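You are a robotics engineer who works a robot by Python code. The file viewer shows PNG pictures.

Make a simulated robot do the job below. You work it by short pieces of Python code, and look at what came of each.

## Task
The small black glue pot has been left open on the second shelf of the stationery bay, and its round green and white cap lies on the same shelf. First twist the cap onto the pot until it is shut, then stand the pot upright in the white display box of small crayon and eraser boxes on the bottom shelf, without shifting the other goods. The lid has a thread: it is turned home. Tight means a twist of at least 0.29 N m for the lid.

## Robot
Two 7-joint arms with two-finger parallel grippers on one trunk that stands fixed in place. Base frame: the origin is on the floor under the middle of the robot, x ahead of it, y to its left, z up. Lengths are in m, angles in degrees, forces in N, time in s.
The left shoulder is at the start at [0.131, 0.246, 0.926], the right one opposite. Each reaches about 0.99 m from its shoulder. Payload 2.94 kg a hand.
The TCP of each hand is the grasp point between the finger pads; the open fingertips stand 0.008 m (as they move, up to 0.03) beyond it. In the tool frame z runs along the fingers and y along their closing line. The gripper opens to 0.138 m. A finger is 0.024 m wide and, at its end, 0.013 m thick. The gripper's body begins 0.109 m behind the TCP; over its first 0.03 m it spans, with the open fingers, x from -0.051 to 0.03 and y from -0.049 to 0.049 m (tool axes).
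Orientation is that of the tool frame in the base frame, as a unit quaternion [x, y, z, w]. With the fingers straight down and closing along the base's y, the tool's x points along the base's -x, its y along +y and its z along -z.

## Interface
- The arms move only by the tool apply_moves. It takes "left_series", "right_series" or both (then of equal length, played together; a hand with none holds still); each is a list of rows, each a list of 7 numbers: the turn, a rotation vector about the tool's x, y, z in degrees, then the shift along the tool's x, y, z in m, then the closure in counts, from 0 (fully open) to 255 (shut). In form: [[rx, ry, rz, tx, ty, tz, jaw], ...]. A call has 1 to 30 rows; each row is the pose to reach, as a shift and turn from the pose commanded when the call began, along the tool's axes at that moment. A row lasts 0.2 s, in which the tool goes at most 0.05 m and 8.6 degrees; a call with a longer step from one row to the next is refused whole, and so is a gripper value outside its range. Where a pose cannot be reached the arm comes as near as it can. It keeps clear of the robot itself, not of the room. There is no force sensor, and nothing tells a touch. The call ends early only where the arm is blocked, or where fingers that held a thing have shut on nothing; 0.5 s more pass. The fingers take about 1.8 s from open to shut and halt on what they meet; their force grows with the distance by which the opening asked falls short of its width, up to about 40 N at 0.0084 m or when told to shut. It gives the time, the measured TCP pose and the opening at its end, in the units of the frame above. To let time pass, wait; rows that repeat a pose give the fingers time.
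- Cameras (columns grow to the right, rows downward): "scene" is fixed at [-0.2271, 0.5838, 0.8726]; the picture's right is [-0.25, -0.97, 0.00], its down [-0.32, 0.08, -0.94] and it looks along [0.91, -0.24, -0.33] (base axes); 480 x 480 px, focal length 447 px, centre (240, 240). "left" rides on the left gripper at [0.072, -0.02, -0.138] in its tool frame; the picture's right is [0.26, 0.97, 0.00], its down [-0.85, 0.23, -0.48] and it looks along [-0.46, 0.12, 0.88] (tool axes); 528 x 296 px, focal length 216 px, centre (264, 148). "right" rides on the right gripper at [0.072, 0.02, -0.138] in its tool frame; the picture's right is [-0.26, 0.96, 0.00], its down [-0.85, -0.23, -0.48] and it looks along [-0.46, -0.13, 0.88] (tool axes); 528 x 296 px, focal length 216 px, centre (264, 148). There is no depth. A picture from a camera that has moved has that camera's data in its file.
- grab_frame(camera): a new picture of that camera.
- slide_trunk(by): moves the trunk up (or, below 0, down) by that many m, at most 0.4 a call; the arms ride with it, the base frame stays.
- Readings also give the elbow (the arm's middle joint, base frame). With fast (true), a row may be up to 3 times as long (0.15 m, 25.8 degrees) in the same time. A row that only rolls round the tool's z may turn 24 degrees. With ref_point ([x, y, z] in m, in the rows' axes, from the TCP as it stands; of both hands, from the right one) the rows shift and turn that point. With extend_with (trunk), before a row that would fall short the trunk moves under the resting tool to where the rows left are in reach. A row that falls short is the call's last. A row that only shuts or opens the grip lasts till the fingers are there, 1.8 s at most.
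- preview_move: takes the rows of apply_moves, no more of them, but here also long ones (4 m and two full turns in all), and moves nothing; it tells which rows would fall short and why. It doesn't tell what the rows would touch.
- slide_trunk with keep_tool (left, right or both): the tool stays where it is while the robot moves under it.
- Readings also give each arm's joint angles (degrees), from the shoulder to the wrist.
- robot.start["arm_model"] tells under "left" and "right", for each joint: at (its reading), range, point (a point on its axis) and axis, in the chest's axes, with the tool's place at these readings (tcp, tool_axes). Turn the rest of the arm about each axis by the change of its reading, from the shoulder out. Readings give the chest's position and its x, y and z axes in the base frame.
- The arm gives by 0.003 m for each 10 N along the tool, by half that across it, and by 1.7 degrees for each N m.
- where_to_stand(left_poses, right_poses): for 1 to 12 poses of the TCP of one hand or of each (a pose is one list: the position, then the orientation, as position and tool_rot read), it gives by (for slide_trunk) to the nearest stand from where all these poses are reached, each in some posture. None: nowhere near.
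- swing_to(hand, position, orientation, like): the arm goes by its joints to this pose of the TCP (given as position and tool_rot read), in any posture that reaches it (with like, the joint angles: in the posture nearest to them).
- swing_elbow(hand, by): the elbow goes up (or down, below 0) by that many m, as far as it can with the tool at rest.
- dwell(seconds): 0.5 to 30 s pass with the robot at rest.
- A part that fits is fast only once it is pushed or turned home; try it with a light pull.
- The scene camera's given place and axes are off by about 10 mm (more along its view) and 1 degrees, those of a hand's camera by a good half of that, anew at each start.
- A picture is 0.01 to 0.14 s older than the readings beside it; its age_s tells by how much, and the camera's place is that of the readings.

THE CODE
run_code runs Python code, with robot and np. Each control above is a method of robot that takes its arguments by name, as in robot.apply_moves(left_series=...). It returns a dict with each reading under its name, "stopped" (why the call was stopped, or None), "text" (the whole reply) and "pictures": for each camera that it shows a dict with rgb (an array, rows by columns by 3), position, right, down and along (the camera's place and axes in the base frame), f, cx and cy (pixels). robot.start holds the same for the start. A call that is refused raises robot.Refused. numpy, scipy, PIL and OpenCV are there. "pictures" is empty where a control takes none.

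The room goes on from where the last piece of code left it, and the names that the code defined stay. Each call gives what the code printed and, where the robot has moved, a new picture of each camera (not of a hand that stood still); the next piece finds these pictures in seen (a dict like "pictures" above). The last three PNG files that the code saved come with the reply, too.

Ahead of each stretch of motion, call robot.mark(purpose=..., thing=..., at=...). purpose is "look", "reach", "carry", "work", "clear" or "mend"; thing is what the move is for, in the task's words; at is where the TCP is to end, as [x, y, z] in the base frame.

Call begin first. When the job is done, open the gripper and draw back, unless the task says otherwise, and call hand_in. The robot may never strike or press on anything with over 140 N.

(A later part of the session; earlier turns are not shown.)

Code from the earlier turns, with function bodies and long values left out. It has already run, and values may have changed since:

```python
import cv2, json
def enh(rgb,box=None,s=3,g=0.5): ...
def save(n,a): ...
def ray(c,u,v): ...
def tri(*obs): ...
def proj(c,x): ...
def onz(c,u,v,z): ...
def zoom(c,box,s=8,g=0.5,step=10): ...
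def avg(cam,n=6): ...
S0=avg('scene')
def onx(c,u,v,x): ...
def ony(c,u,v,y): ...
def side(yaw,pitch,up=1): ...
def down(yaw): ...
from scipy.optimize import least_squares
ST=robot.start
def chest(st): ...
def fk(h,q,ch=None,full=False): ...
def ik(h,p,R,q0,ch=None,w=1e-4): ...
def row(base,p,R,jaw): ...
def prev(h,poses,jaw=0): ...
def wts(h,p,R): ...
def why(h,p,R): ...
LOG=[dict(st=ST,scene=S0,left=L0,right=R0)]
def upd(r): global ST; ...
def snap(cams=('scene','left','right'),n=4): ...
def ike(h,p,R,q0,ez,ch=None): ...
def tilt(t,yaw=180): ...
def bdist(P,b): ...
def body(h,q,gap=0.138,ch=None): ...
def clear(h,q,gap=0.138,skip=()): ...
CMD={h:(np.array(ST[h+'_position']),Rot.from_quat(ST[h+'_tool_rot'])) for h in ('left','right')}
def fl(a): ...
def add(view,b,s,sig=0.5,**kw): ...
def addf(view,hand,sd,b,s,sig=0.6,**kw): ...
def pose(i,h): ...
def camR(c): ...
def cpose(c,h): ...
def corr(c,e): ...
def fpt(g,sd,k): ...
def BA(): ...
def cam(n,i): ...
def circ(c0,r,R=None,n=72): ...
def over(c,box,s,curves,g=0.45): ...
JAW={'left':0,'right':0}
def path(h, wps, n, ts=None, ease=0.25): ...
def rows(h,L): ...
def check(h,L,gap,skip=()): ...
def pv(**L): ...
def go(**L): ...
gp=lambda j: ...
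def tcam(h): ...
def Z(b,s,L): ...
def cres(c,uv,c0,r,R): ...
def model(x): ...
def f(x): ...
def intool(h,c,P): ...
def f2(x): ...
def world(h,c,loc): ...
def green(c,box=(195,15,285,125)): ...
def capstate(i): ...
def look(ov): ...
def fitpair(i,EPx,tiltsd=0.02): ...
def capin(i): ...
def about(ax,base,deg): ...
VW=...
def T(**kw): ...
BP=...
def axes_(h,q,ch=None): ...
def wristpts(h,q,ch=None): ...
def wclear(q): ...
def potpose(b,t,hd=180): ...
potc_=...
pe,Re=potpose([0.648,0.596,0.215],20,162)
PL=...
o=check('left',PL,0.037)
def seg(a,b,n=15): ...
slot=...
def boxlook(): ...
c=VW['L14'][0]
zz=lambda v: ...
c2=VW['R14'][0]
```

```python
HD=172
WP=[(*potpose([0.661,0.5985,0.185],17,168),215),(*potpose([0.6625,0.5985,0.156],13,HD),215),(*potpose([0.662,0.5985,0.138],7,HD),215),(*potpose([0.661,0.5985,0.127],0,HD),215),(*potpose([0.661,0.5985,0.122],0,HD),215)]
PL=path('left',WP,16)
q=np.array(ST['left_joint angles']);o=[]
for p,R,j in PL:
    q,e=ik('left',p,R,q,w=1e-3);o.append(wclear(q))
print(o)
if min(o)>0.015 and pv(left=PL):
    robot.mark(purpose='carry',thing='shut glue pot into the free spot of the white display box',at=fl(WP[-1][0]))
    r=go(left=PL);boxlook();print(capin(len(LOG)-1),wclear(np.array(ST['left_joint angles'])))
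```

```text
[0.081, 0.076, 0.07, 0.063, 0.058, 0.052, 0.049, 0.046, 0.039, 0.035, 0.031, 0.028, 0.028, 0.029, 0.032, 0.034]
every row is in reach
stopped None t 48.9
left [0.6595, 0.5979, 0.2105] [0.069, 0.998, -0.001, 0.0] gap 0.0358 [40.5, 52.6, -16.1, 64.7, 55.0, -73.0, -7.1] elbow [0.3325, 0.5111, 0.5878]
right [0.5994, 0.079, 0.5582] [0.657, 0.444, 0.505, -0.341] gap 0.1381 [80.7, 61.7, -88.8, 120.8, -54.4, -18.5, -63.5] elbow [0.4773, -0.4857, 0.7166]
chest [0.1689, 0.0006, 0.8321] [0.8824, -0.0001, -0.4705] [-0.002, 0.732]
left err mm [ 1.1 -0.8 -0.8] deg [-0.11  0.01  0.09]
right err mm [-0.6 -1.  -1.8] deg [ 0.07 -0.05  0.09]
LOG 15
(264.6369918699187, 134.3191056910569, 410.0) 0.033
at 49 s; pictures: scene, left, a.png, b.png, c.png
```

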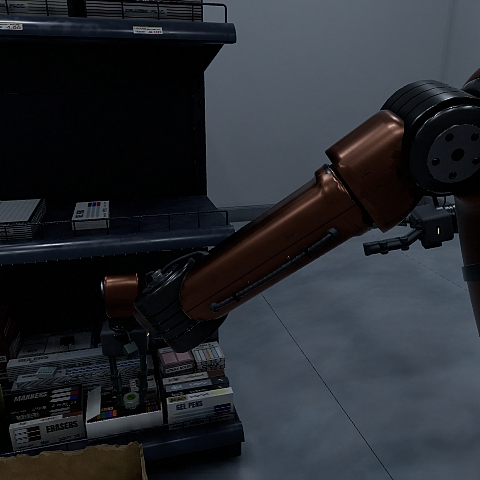

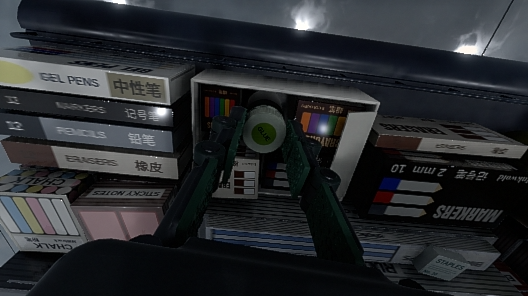

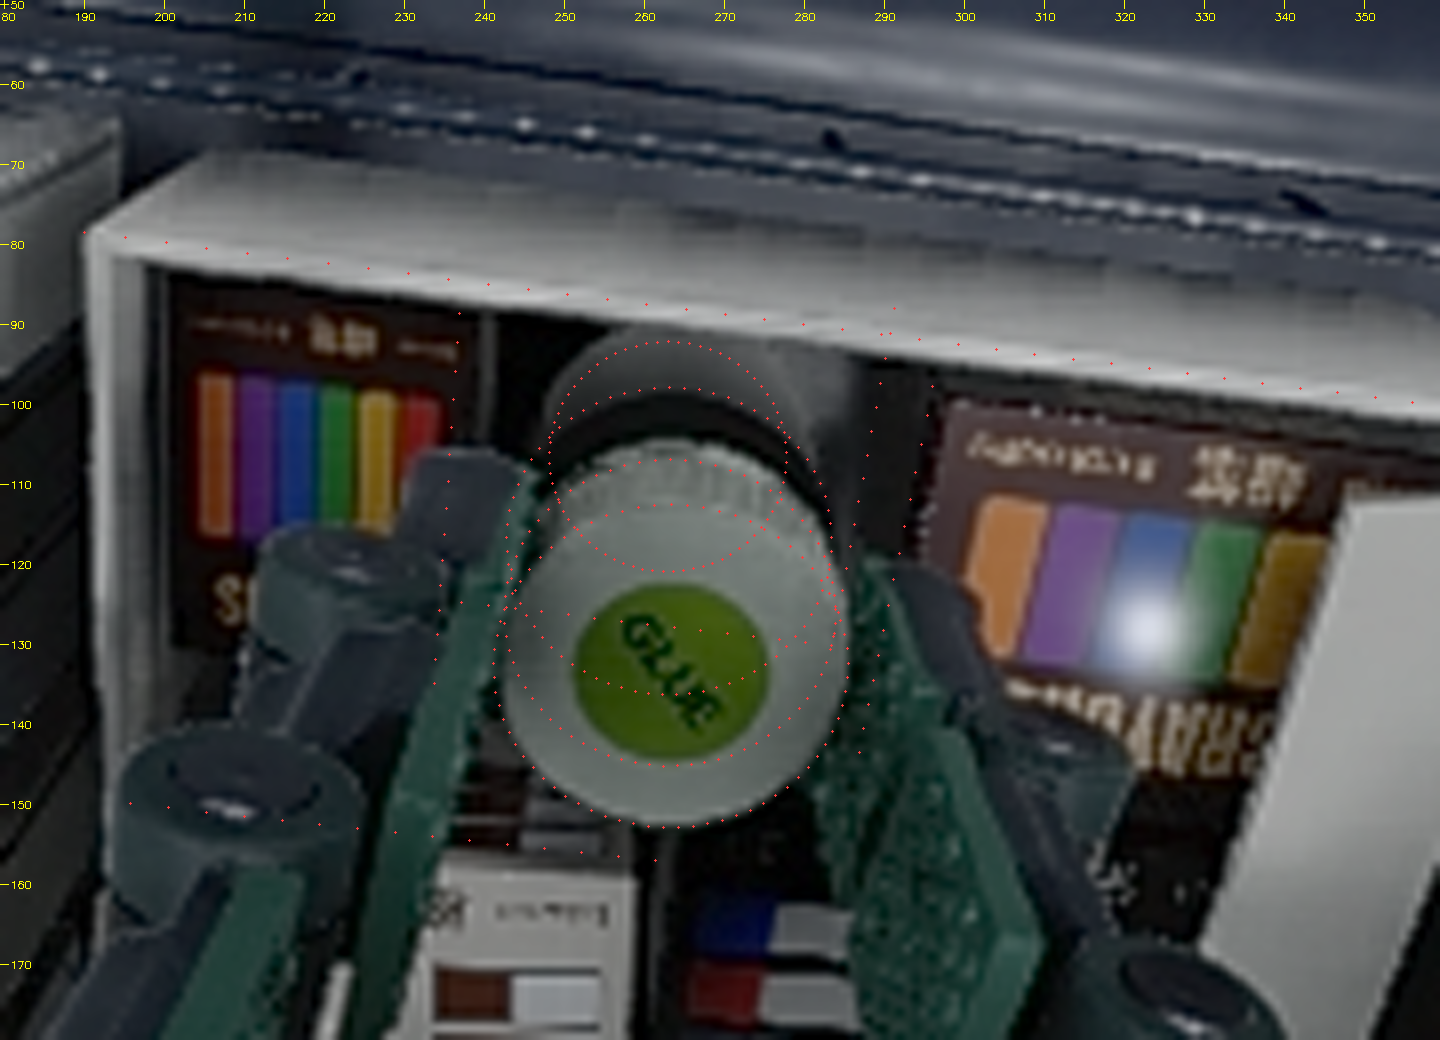

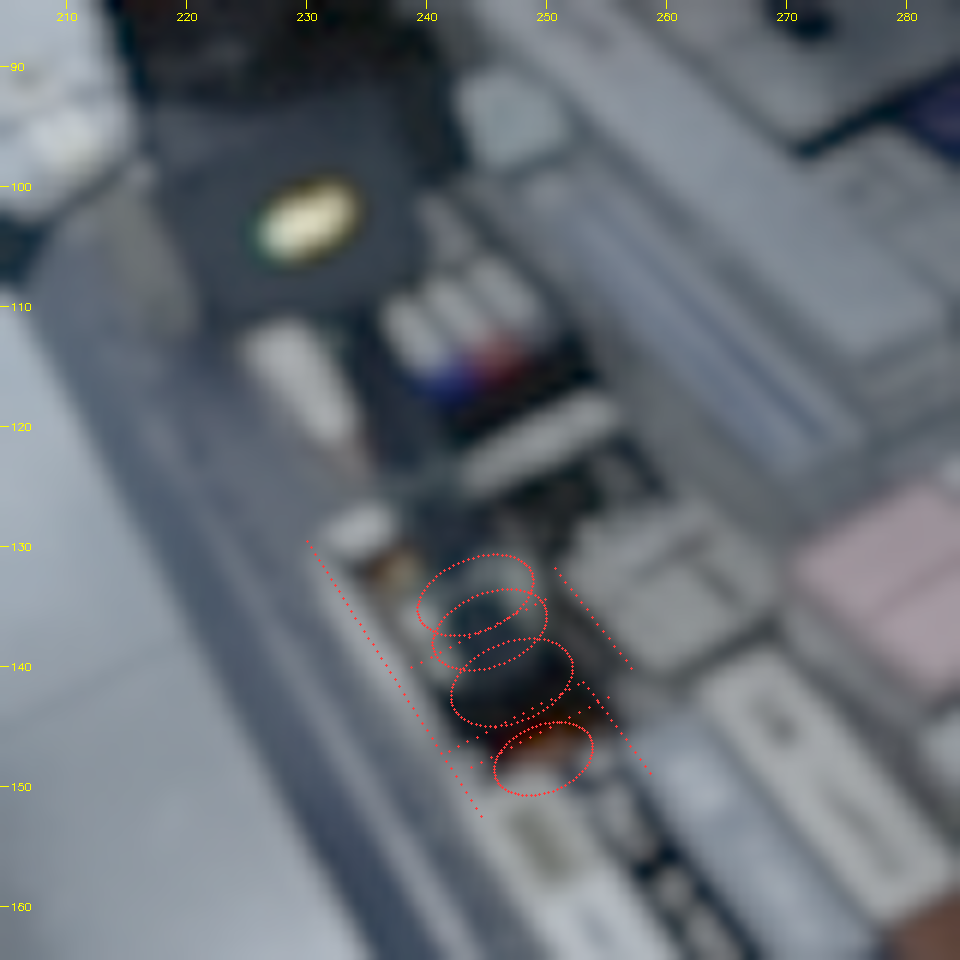

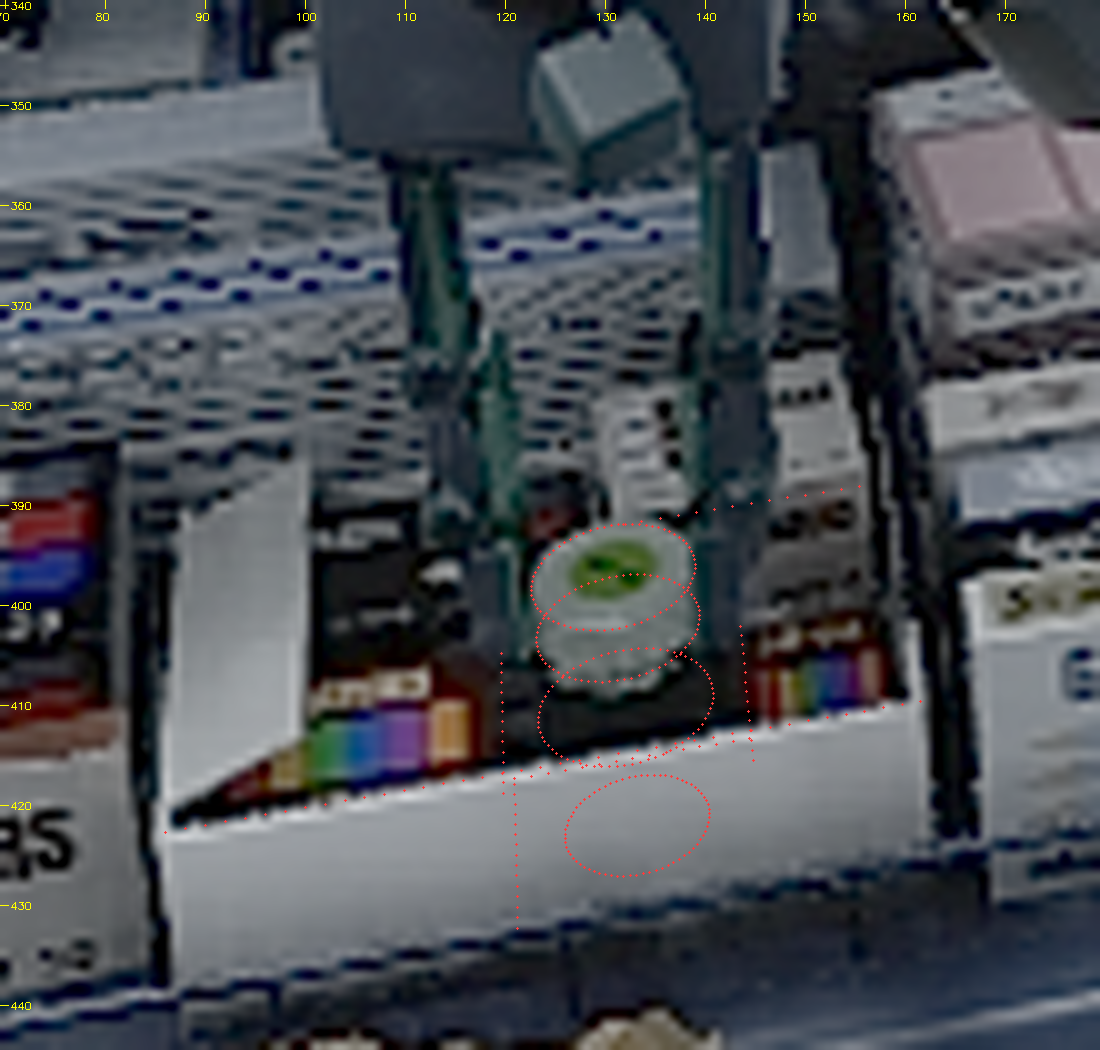

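```python
c=cam('left',15)
print('box FR top',onz(c,*zz((85,230)),0.168),'bottom',onx(c,*zz((207,150)),0.629),ony(c,*zz((207,150)),0.532))
print('big top edge',onz(c,*zz((948,402)),0.157),'bottom',ony(c,*zz((858,400)),0.6268))
L14=cam('left',14)
print('post feet',tri((c,*zz((828,130))),(L14,*Z((190,20),8,(668,146)))),tri((c,*zz((1283,193))),(L14,*Z((190,20),8,(1052,124)))))
print('with scene',tri((c,*zz((828,130))),(L14,*Z((190,20),8,(668,146))),(cam('scene',0),*Z((70,365),12,(690,915)))))
save('a.png',zoom(c,(225,75,315,135),14,g=0.35))
```

```text
box FR top [0.6288 0.5321 0.168 ] bottom [0.629  0.5321 0.1137] [0.6291 0.532  0.1134]
big top edge [0.6383 0.6269 0.157 ] bottom [0.6583 0.6268 0.0873]
post feet (array([0.6162, 0.6127, 0.114 ]), [0.0001, 0.0001]) (array([0.6169, 0.6753, 0.1119]), [0.0005, 0.0005])
with scene (array([0.6172, 0.6132, 0.1096]), [0.0005, 0.0007, 0.0004])
at 49 s; pictures: a.png
```

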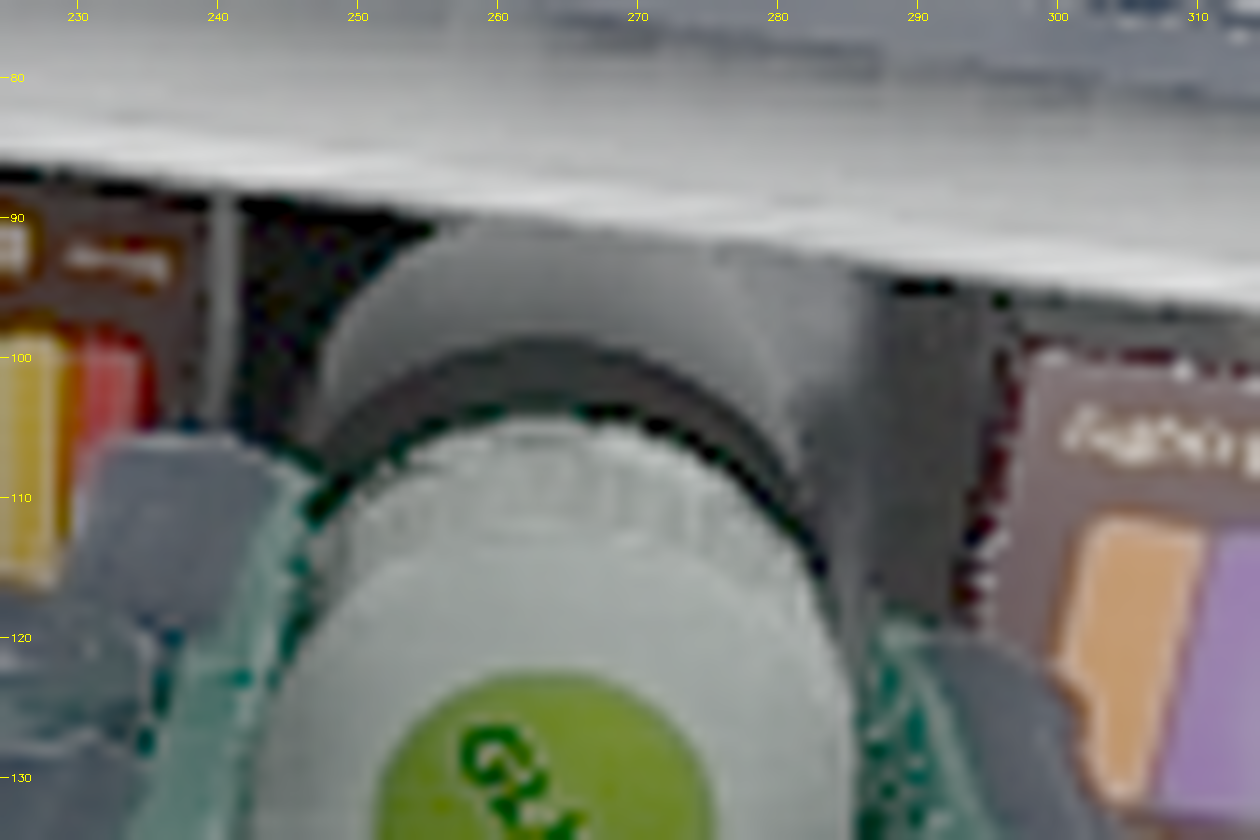

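```python
pf,Rf=potpose([0.661,0.599,0.1135],0,HD)
robot.mark(purpose='carry',thing='stand the glue pot on the floor of the white display box',at=fl(pf))
r=go(left=path('left',[(pf,Rf,215)],5));boxlook()
for i in (15,16):
    s=LOG[i]['st'];print(capin(i),pose(i,'left')[0],cpose(LOG[i]['left'],'left')[0].round(4),fk('left',s['left_joint angles'],chest(s))[0].round(4))
def drop(i,j):
    g=lambda k:cv2.cvtColor(enh(LOG[k]['left']['rgb'],s=1,g=0.6),cv2.COLOR_RGB2GRAY)
    m=np.zeros((296,528),np.uint8);m[62:175,5:165]=1;m[160:215,375:480]=1;m[138:152,385:515]=1
    a=cv2.goodFeaturesToTrack(g(i),200,0.03,4,mask=m);b,st_,_=cv2.calcOpticalFlowPyrLK(g(i),g(j),a,None,winSize=(13,13));a=a[st_[:,0]>0,0]+.5;b=b[st_[:,0]>0,0]+.5
    c=cam('left',i);Pw=np.array([onz(c,u,v,0.184) for u,v in a])
    s=least_squares(lambda e:(proj(corr(c,e),Pw)-b).ravel(),np.zeros(6),loss='soft_l1',f_scale=0.2,x_scale=0.001)
    return ((corr(c,s.x)['position']-c['position'])*1000).round(2),np.degrees(s.x[3:]).round(2)
print('camera moved by',drop(15,16))
```

```text
stopped None t 50.3
left [0.6581, 0.5978, 0.2012] [0.069, 0.998, -0.002, 0.0] gap 0.0358 [40.9, 51.9, -16.5, 63.0, 54.8, -72.0, -7.9] elbow [0.3331, 0.5086, 0.5835]
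right [0.5994, 0.0791, 0.5582] [0.657, 0.444, 0.505, -0.341] gap 0.1381 [80.7, 61.7, -88.8, 120.8, -54.4, -18.5, -63.5] elbow [0.4773, -0.4857, 0.7166]
chest [0.1689, 0.0006, 0.8321] [0.8824, -0.0001, -0.4704] [-0.002, 0.732]
left err mm [-0.3 -1.4 -1.6] deg [-0.23  0.02  0.09]
right err mm [-0.6 -0.9 -1.8] deg [ 0.07 -0.05  0.09]
LOG 16
(264.6369918699187, 134.3191056910569, 410.0) [0.6595 0.5979 0.2105] [0.6582 0.5977 0.2105] [0.6585 0.5985 0.2128]
(264.84804539722575, 134.35245901639345, 396.5) [0.6581 0.5978 0.2012] [0.6579 0.5973 0.2023] [0.6573 0.599  0.2042]
camera moved by (array([-0.55,  0.45, -8.36]), array([ 0.1 , -0.03, -0.03]))
at 50 s; pictures: scene, left, a.png, b.png, c.png
```

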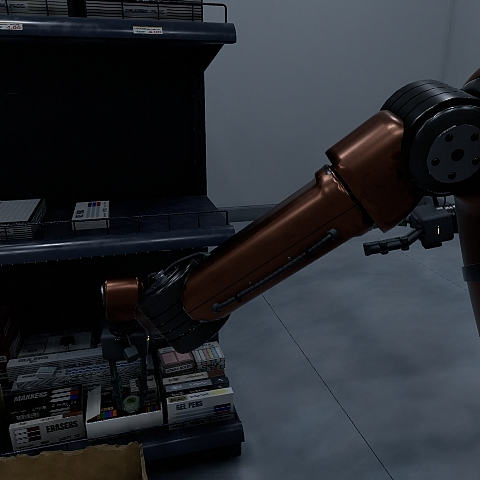

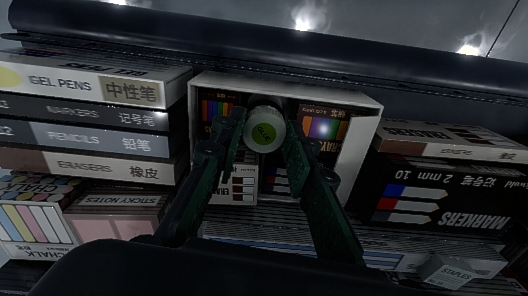

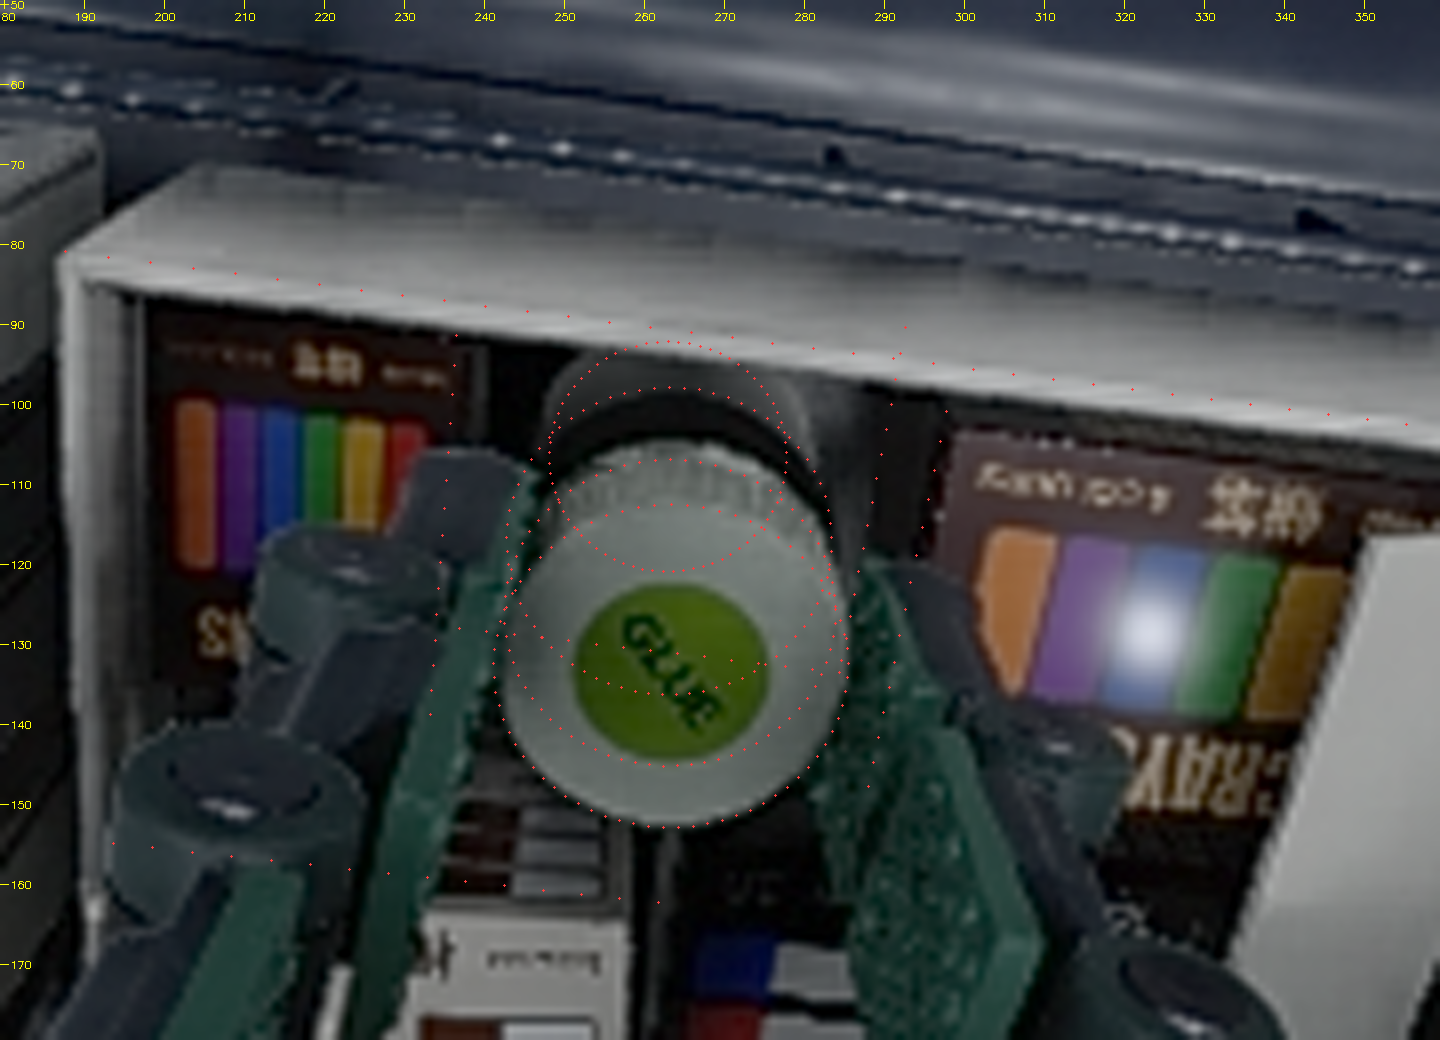

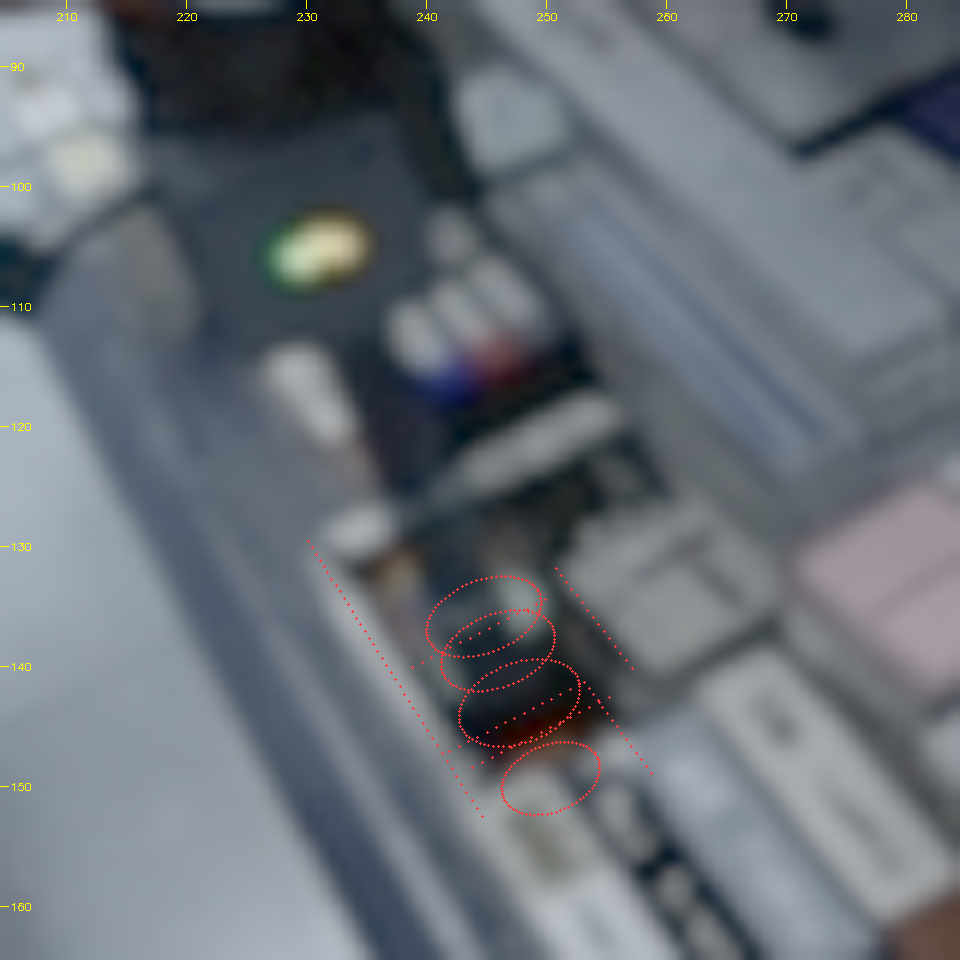

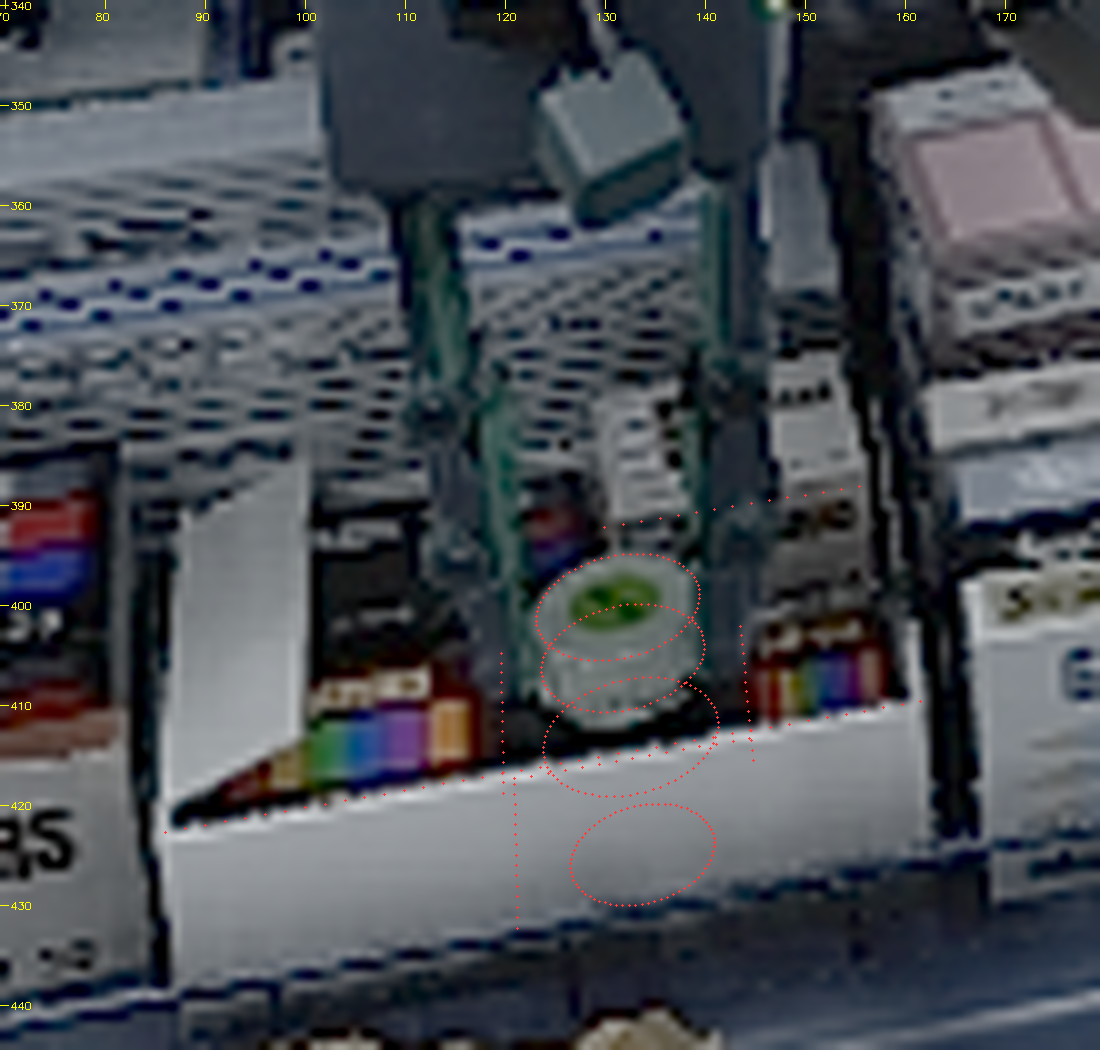

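```python
pf,Rf=potpose([0.661,0.599,0.110],0,HD)
robot.mark(purpose='carry',thing='stand the glue pot on the floor of the white display box',at=fl(pf))
r=go(left=path('left',[(pf,Rf,215)],3));boxlook()
for i in (16,17):
    s=LOG[i]['st'];print(capin(i),pose(i,'left')[0],cpose(LOG[i]['left'],'left')[0].round(4),fk('left',s['left_joint angles'],chest(s))[0].round(4))
print('camera moved by',drop(16,17))
```

```text
stopped None t 51.1
left [0.6583, 0.5982, 0.2009] [0.069, 0.998, -0.002, 0.001] gap 0.0358 [41.1, 51.8, -16.5, 62.5, 54.9, -71.8, -8.2] elbow [0.333, 0.5082, 0.5831]
right [0.5992, 0.0788, 0.5585] [0.657, 0.444, 0.504, -0.341] gap 0.1381 [80.6, 61.7, -88.7, 120.7, -54.5, -18.5, -63.5] elbow [0.478, -0.4848, 0.7149]
chest [0.1684, 0.0002, 0.8323] [0.8828, 0.0001, -0.4698] [-0.002, 0.732]
left err mm [-0.1 -1.   1.6] deg [-0.24 -0.1   0.09]
right err mm [-0.8 -1.2 -1.5] deg [0.02 0.03 0.12]
LOG 17
(264.84804539722575, 134.35245901639345, 396.5) [0.6581 0.5978 0.2012] [0.6579 0.5973 0.2023] [0.6573 0.599  0.2042]
(264.8623005877414, 134.35474391267843, 397.0) [0.6583 0.5982 0.2009] [0.6573 0.5993 0.2016] [0.658  0.5996 0.2041]
camera moved by (array([-0.22,  0.48, -0.49]), array([-0.14, -0.07, -0.04]))
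at 51 s; pictures: scene, a.png, b.png, c.png
```

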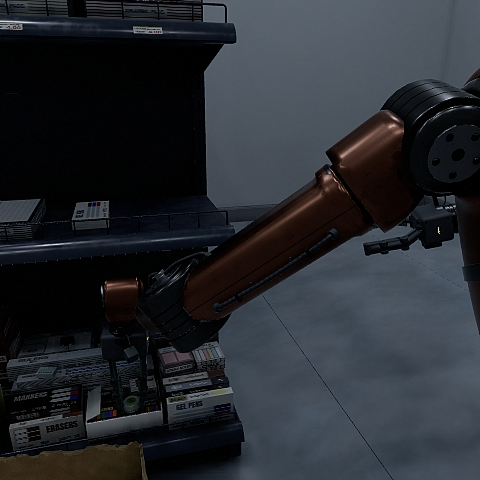

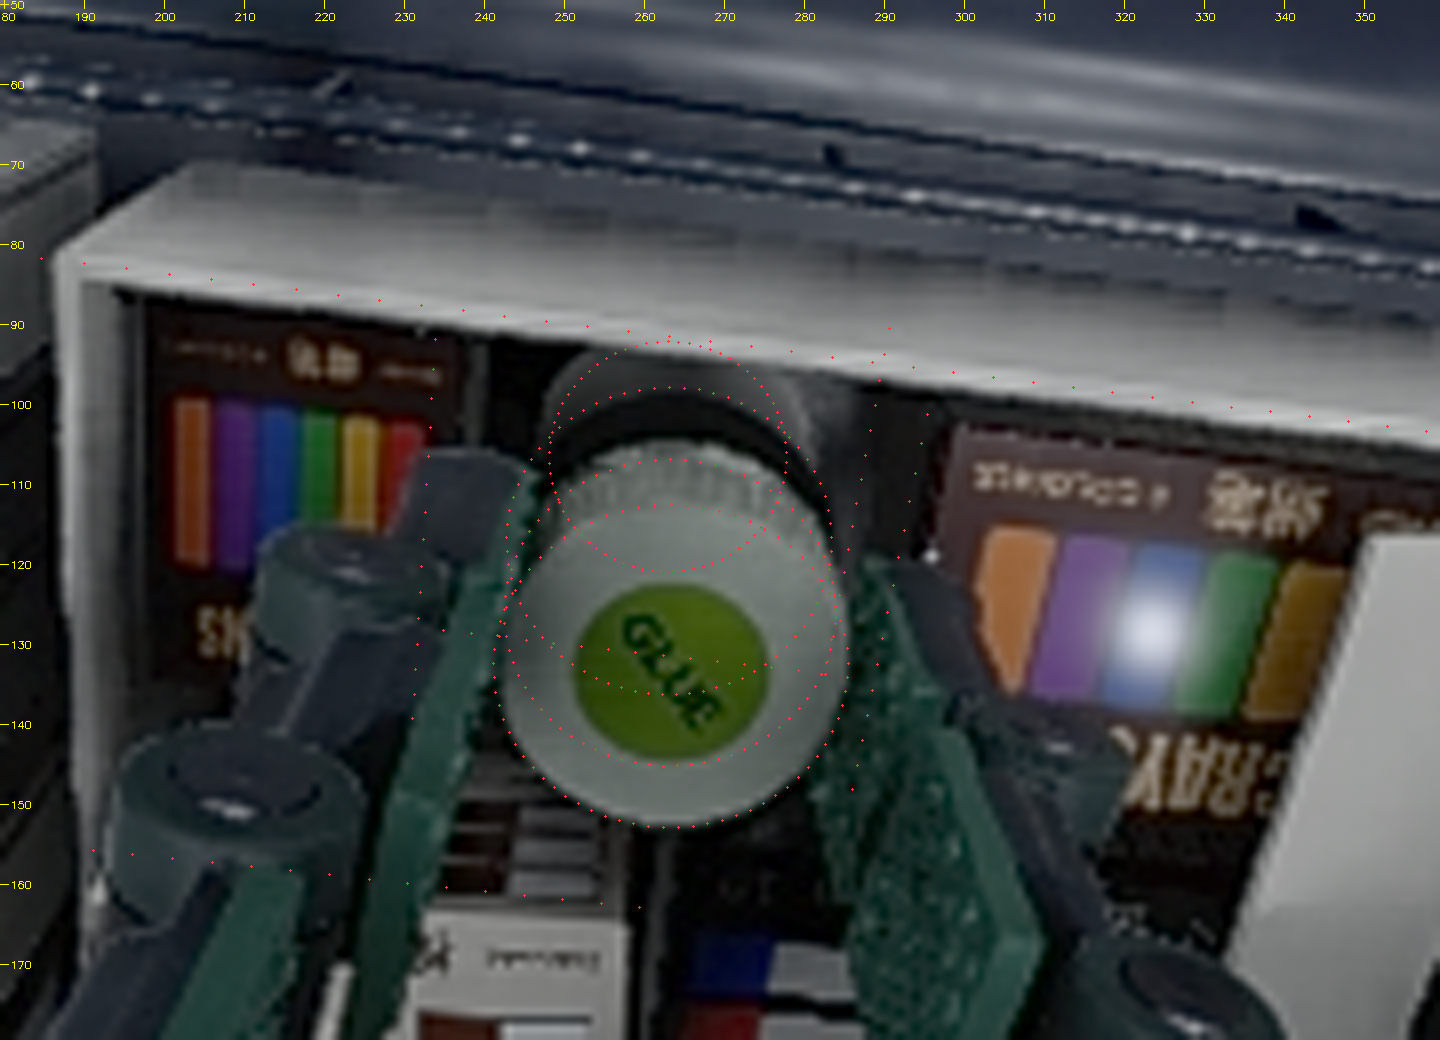

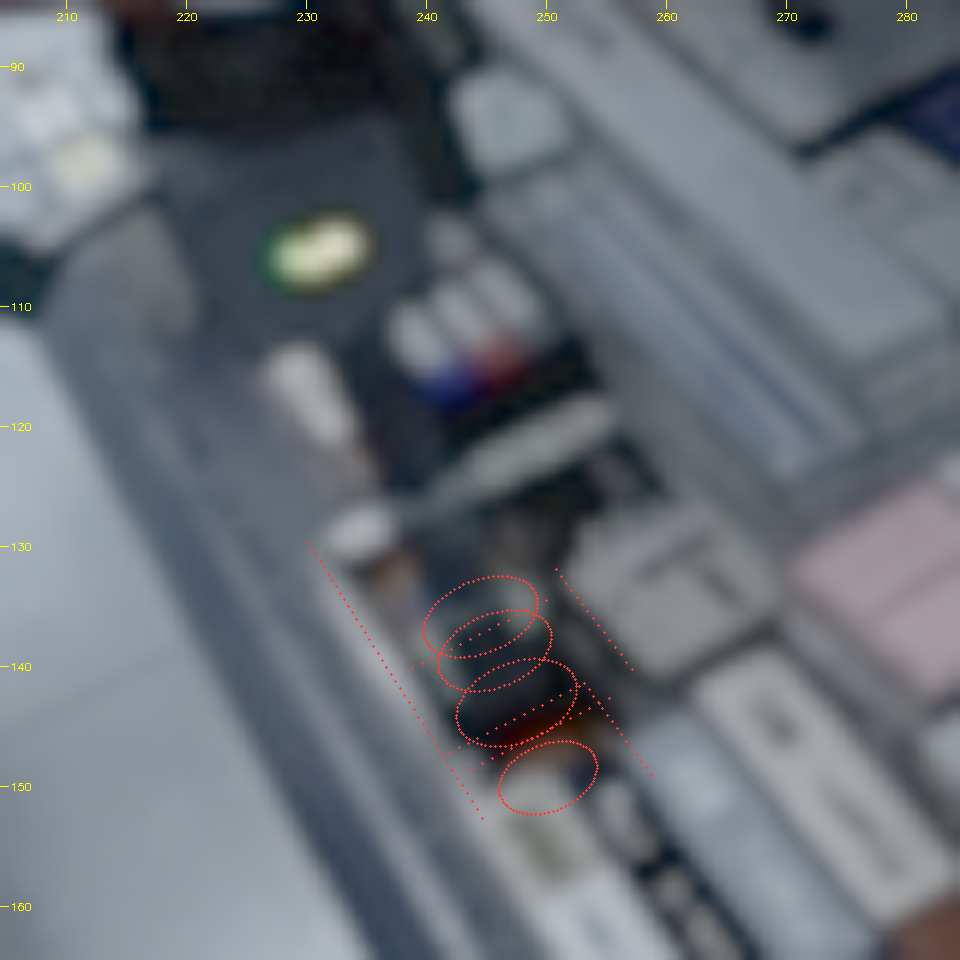

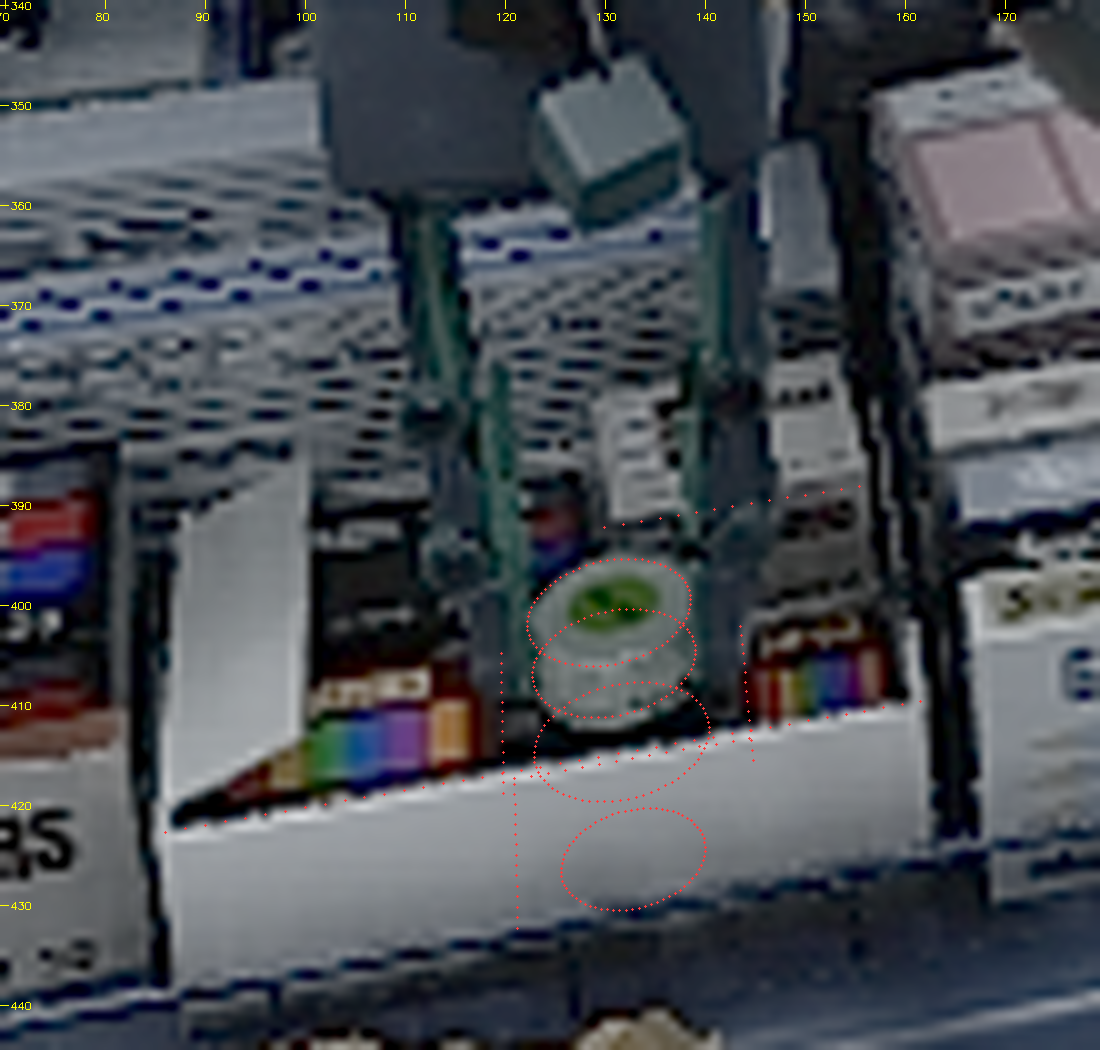

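```python
pu=pf+[0,0,0.0025];pend=np.array([0.56,0.56,0.38])
keep=CMD['left'];CMD['left']=(pu,Rf);JAW['left']=148
PL=[(pu,Rf,215),(pu,Rf,148)]+path('left',[(pu+[-0.003,0,0.024],tilt(6,HD),148),(pu+[-0.02,0,0.07],tilt(16,HD),120),(pend,tilt(18,HD),0)],15,ts=[0.25,0.55,1])
CMD['left']=keep
q=np.array(ST['left_joint angles']);o=[]
for p,R,j in PL:
    q,e=ik('left',p,R,q,w=1e-3);o.append(wclear(q))
print(o);check('left',PL,gp,('goods','sh2','under'))
if min(o)>0.015 and pv(left=PL):
    robot.mark(purpose='clear',thing='glue pot standing in the white display box',at=fl(pend))
    r=go(left=PL)
    d=snap(n=8);i=len(LOG)-1
    c=cam('left',i);u,v=proj(c,[0.661,0.599,0.16]).astype(int)
    pcs=[circ([0.661,0.5985,z],r_) for z,r_ in ((0.182,0.0183),(0.168,0.0183))]
    save('a.png',over(c,(u-80,v-55,u+80,v+55),8,pcs,g=0.6))
    save('b.png',np.vstack([zoom(S0,(0,300,250,450),4,g=0.6),zoom(d['scene'],(0,300,250,450),4,g=0.6)]))
    save('c.png',np.hstack([zoom(LOG[13]['right'],(195,45,330,215),5,g=0.6),zoom(d['right'],(195,45,330,215),5,g=0.6)]))
```

```text
[0.042, 0.042, 0.041, 0.04, 0.036, 0.029, 0.026, 0.027, 0.034, 0.046, 0.053, 0.065, 0.079, 0.096, 0.114, 0.127, 0.134]
left clearance (0.046, 'goods2', 'kn2') end q [ -1.  60.  14. 118.  53. -70.  11.]
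every row is in reach
stopped None t 55.5
left [0.5601, 0.5606, 0.38] [0.068, 0.985, 0.011, 0.157] gap 0.1374 [-1.8, 61.0, 13.8, 118.7, 53.2, -69.2, 11.5] elbow [0.1237, 0.5774, 0.6557]
right [0.5993, 0.0791, 0.5583] [0.657, 0.444, 0.504, -0.341] gap 0.1381 [80.6, 61.7, -88.7, 120.8, -54.5, -18.5, -63.5] elbow [0.4781, -0.4859, 0.7146]
chest [0.1688, 0.0005, 0.8321] [0.8825, -0.0001, -0.4703] [-0.002, 0.732]
left err mm [0.1 0.6 0. ] deg [-0.01 -0.11  0.1 ]
right err mm [-0.7 -0.9 -1.7] deg [0.02 0.03 0.12]
LOG 18
at 55 s; pictures: scene, left, a.png, b.png, c.png
```

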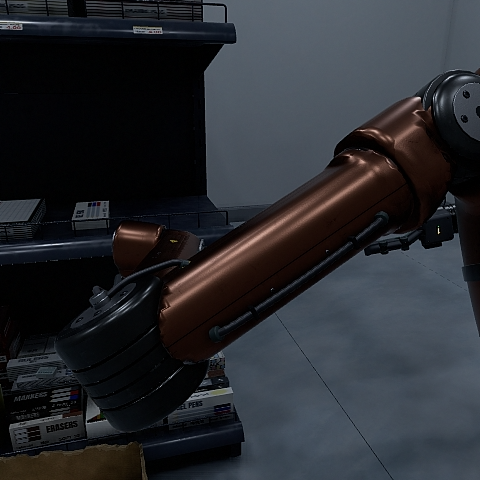

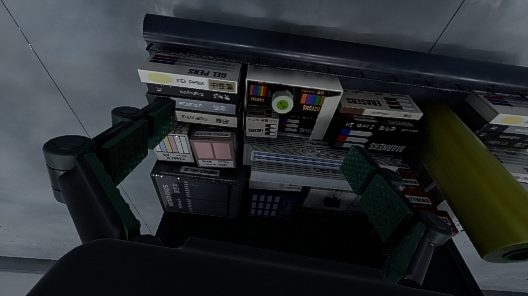

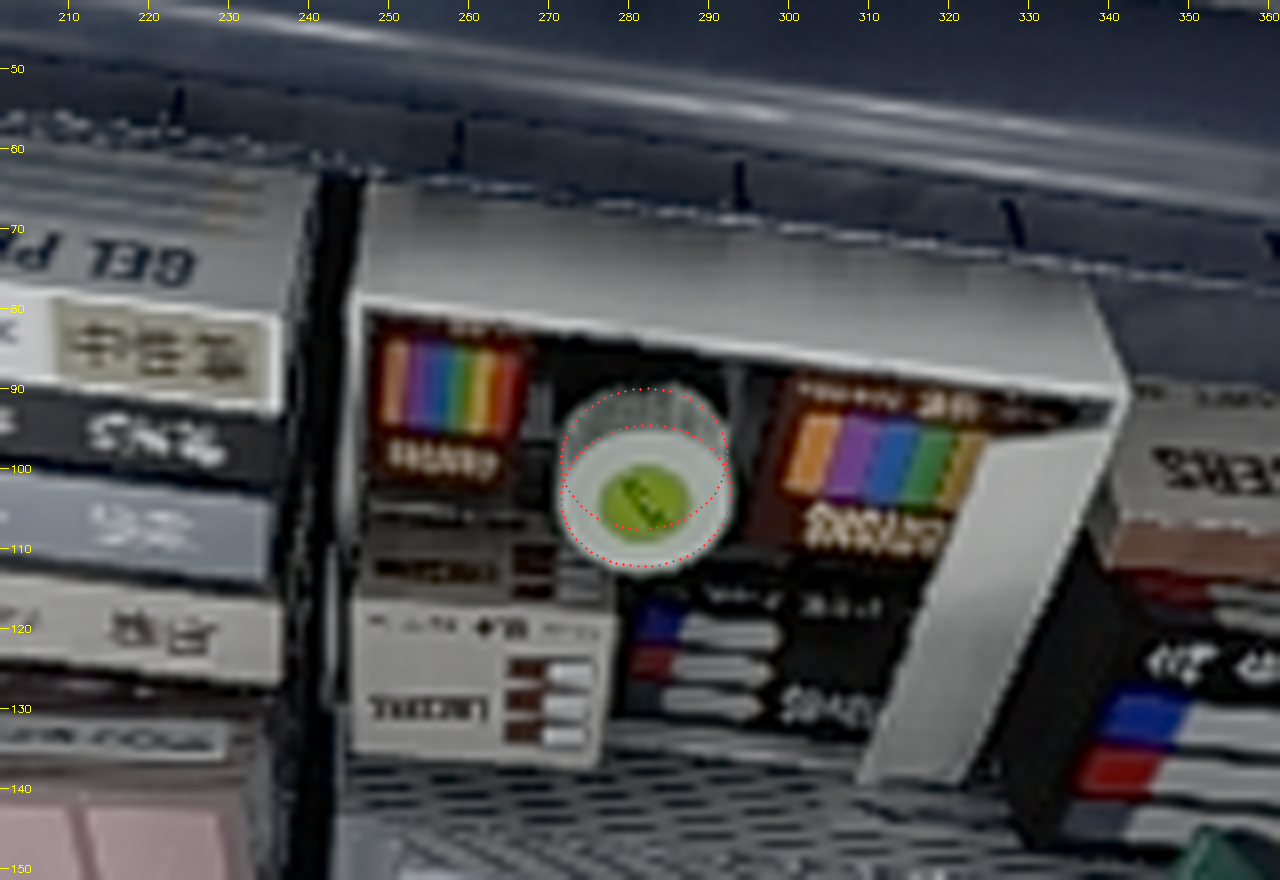

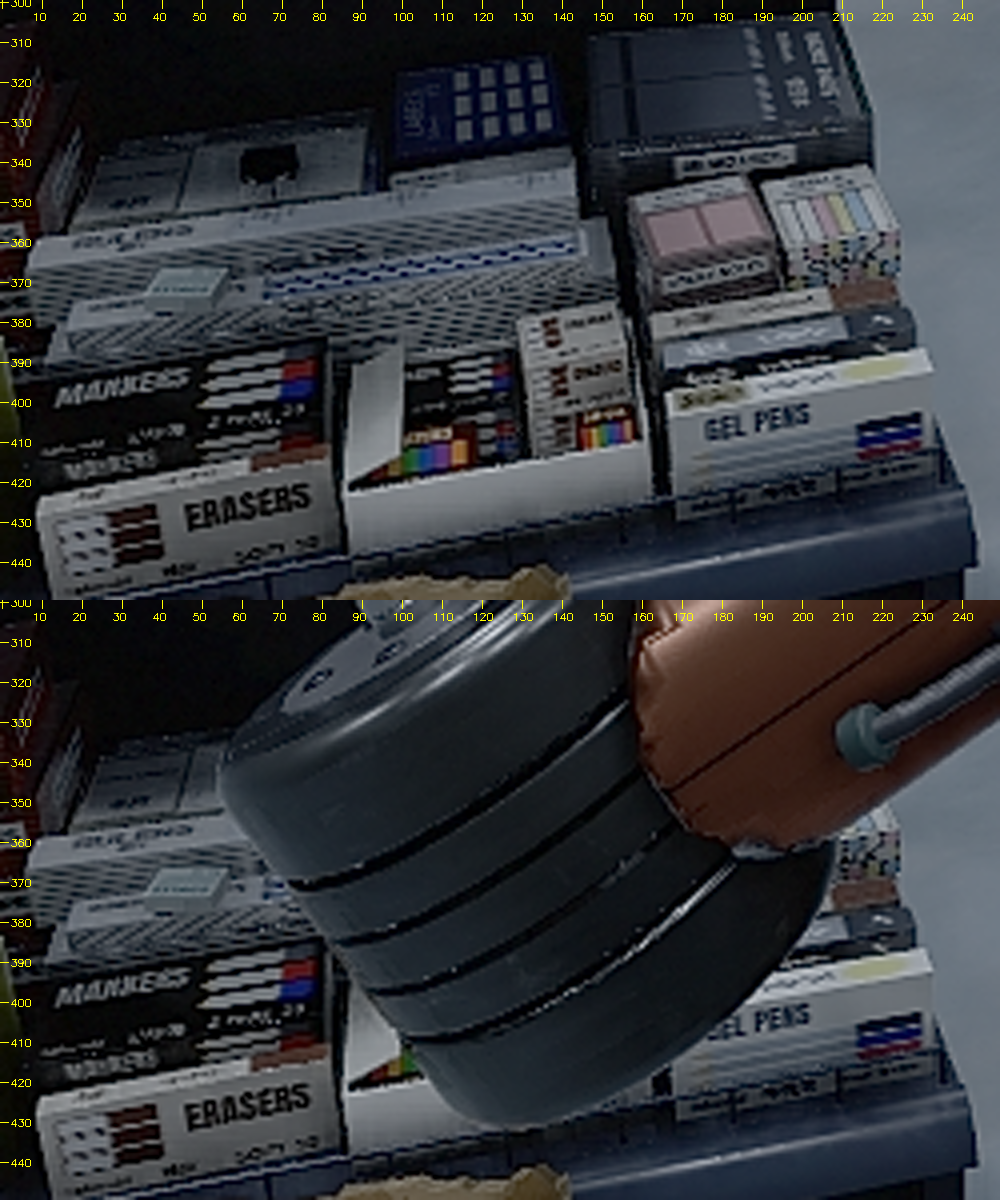

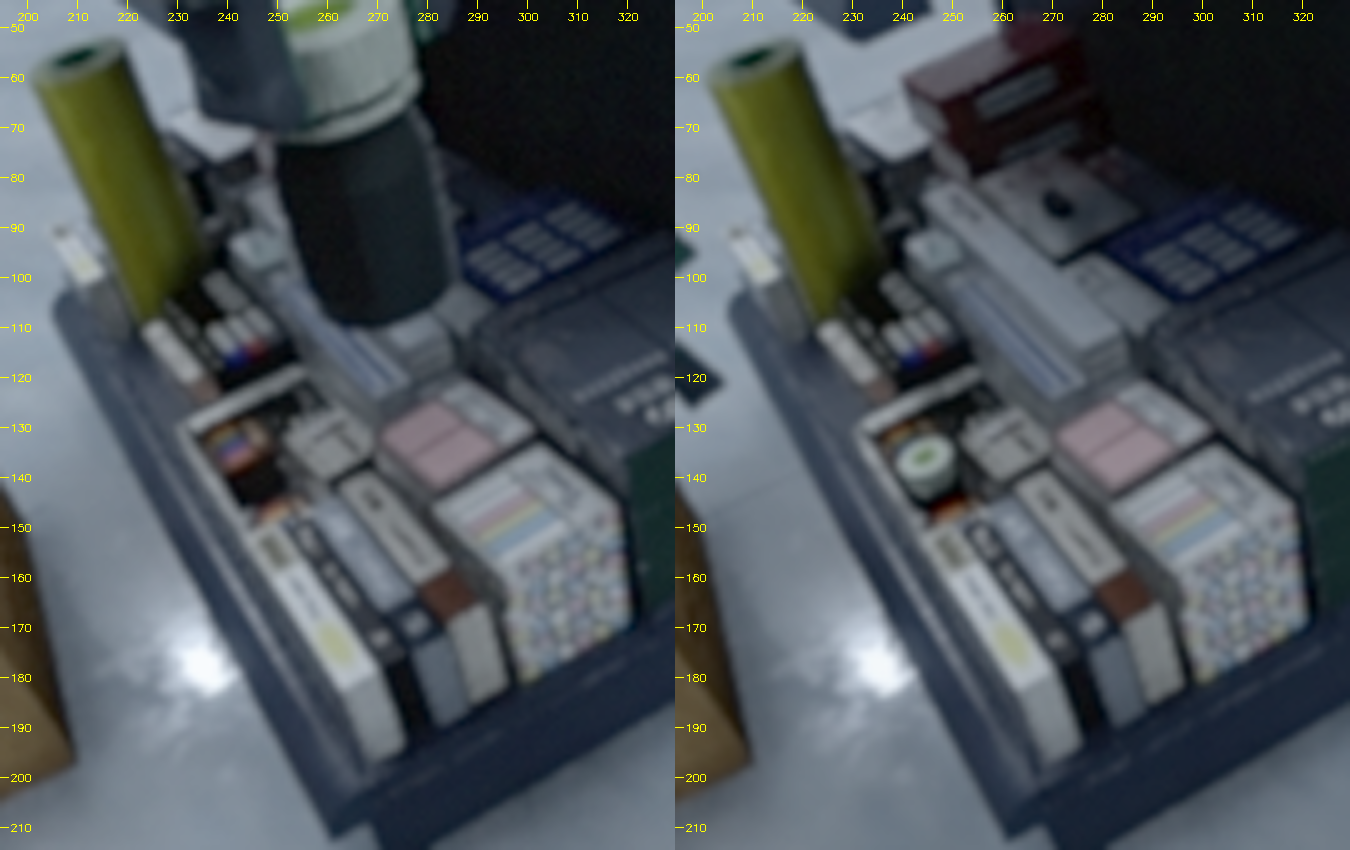

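Request:
hand_in()

```text
Handed in.
```

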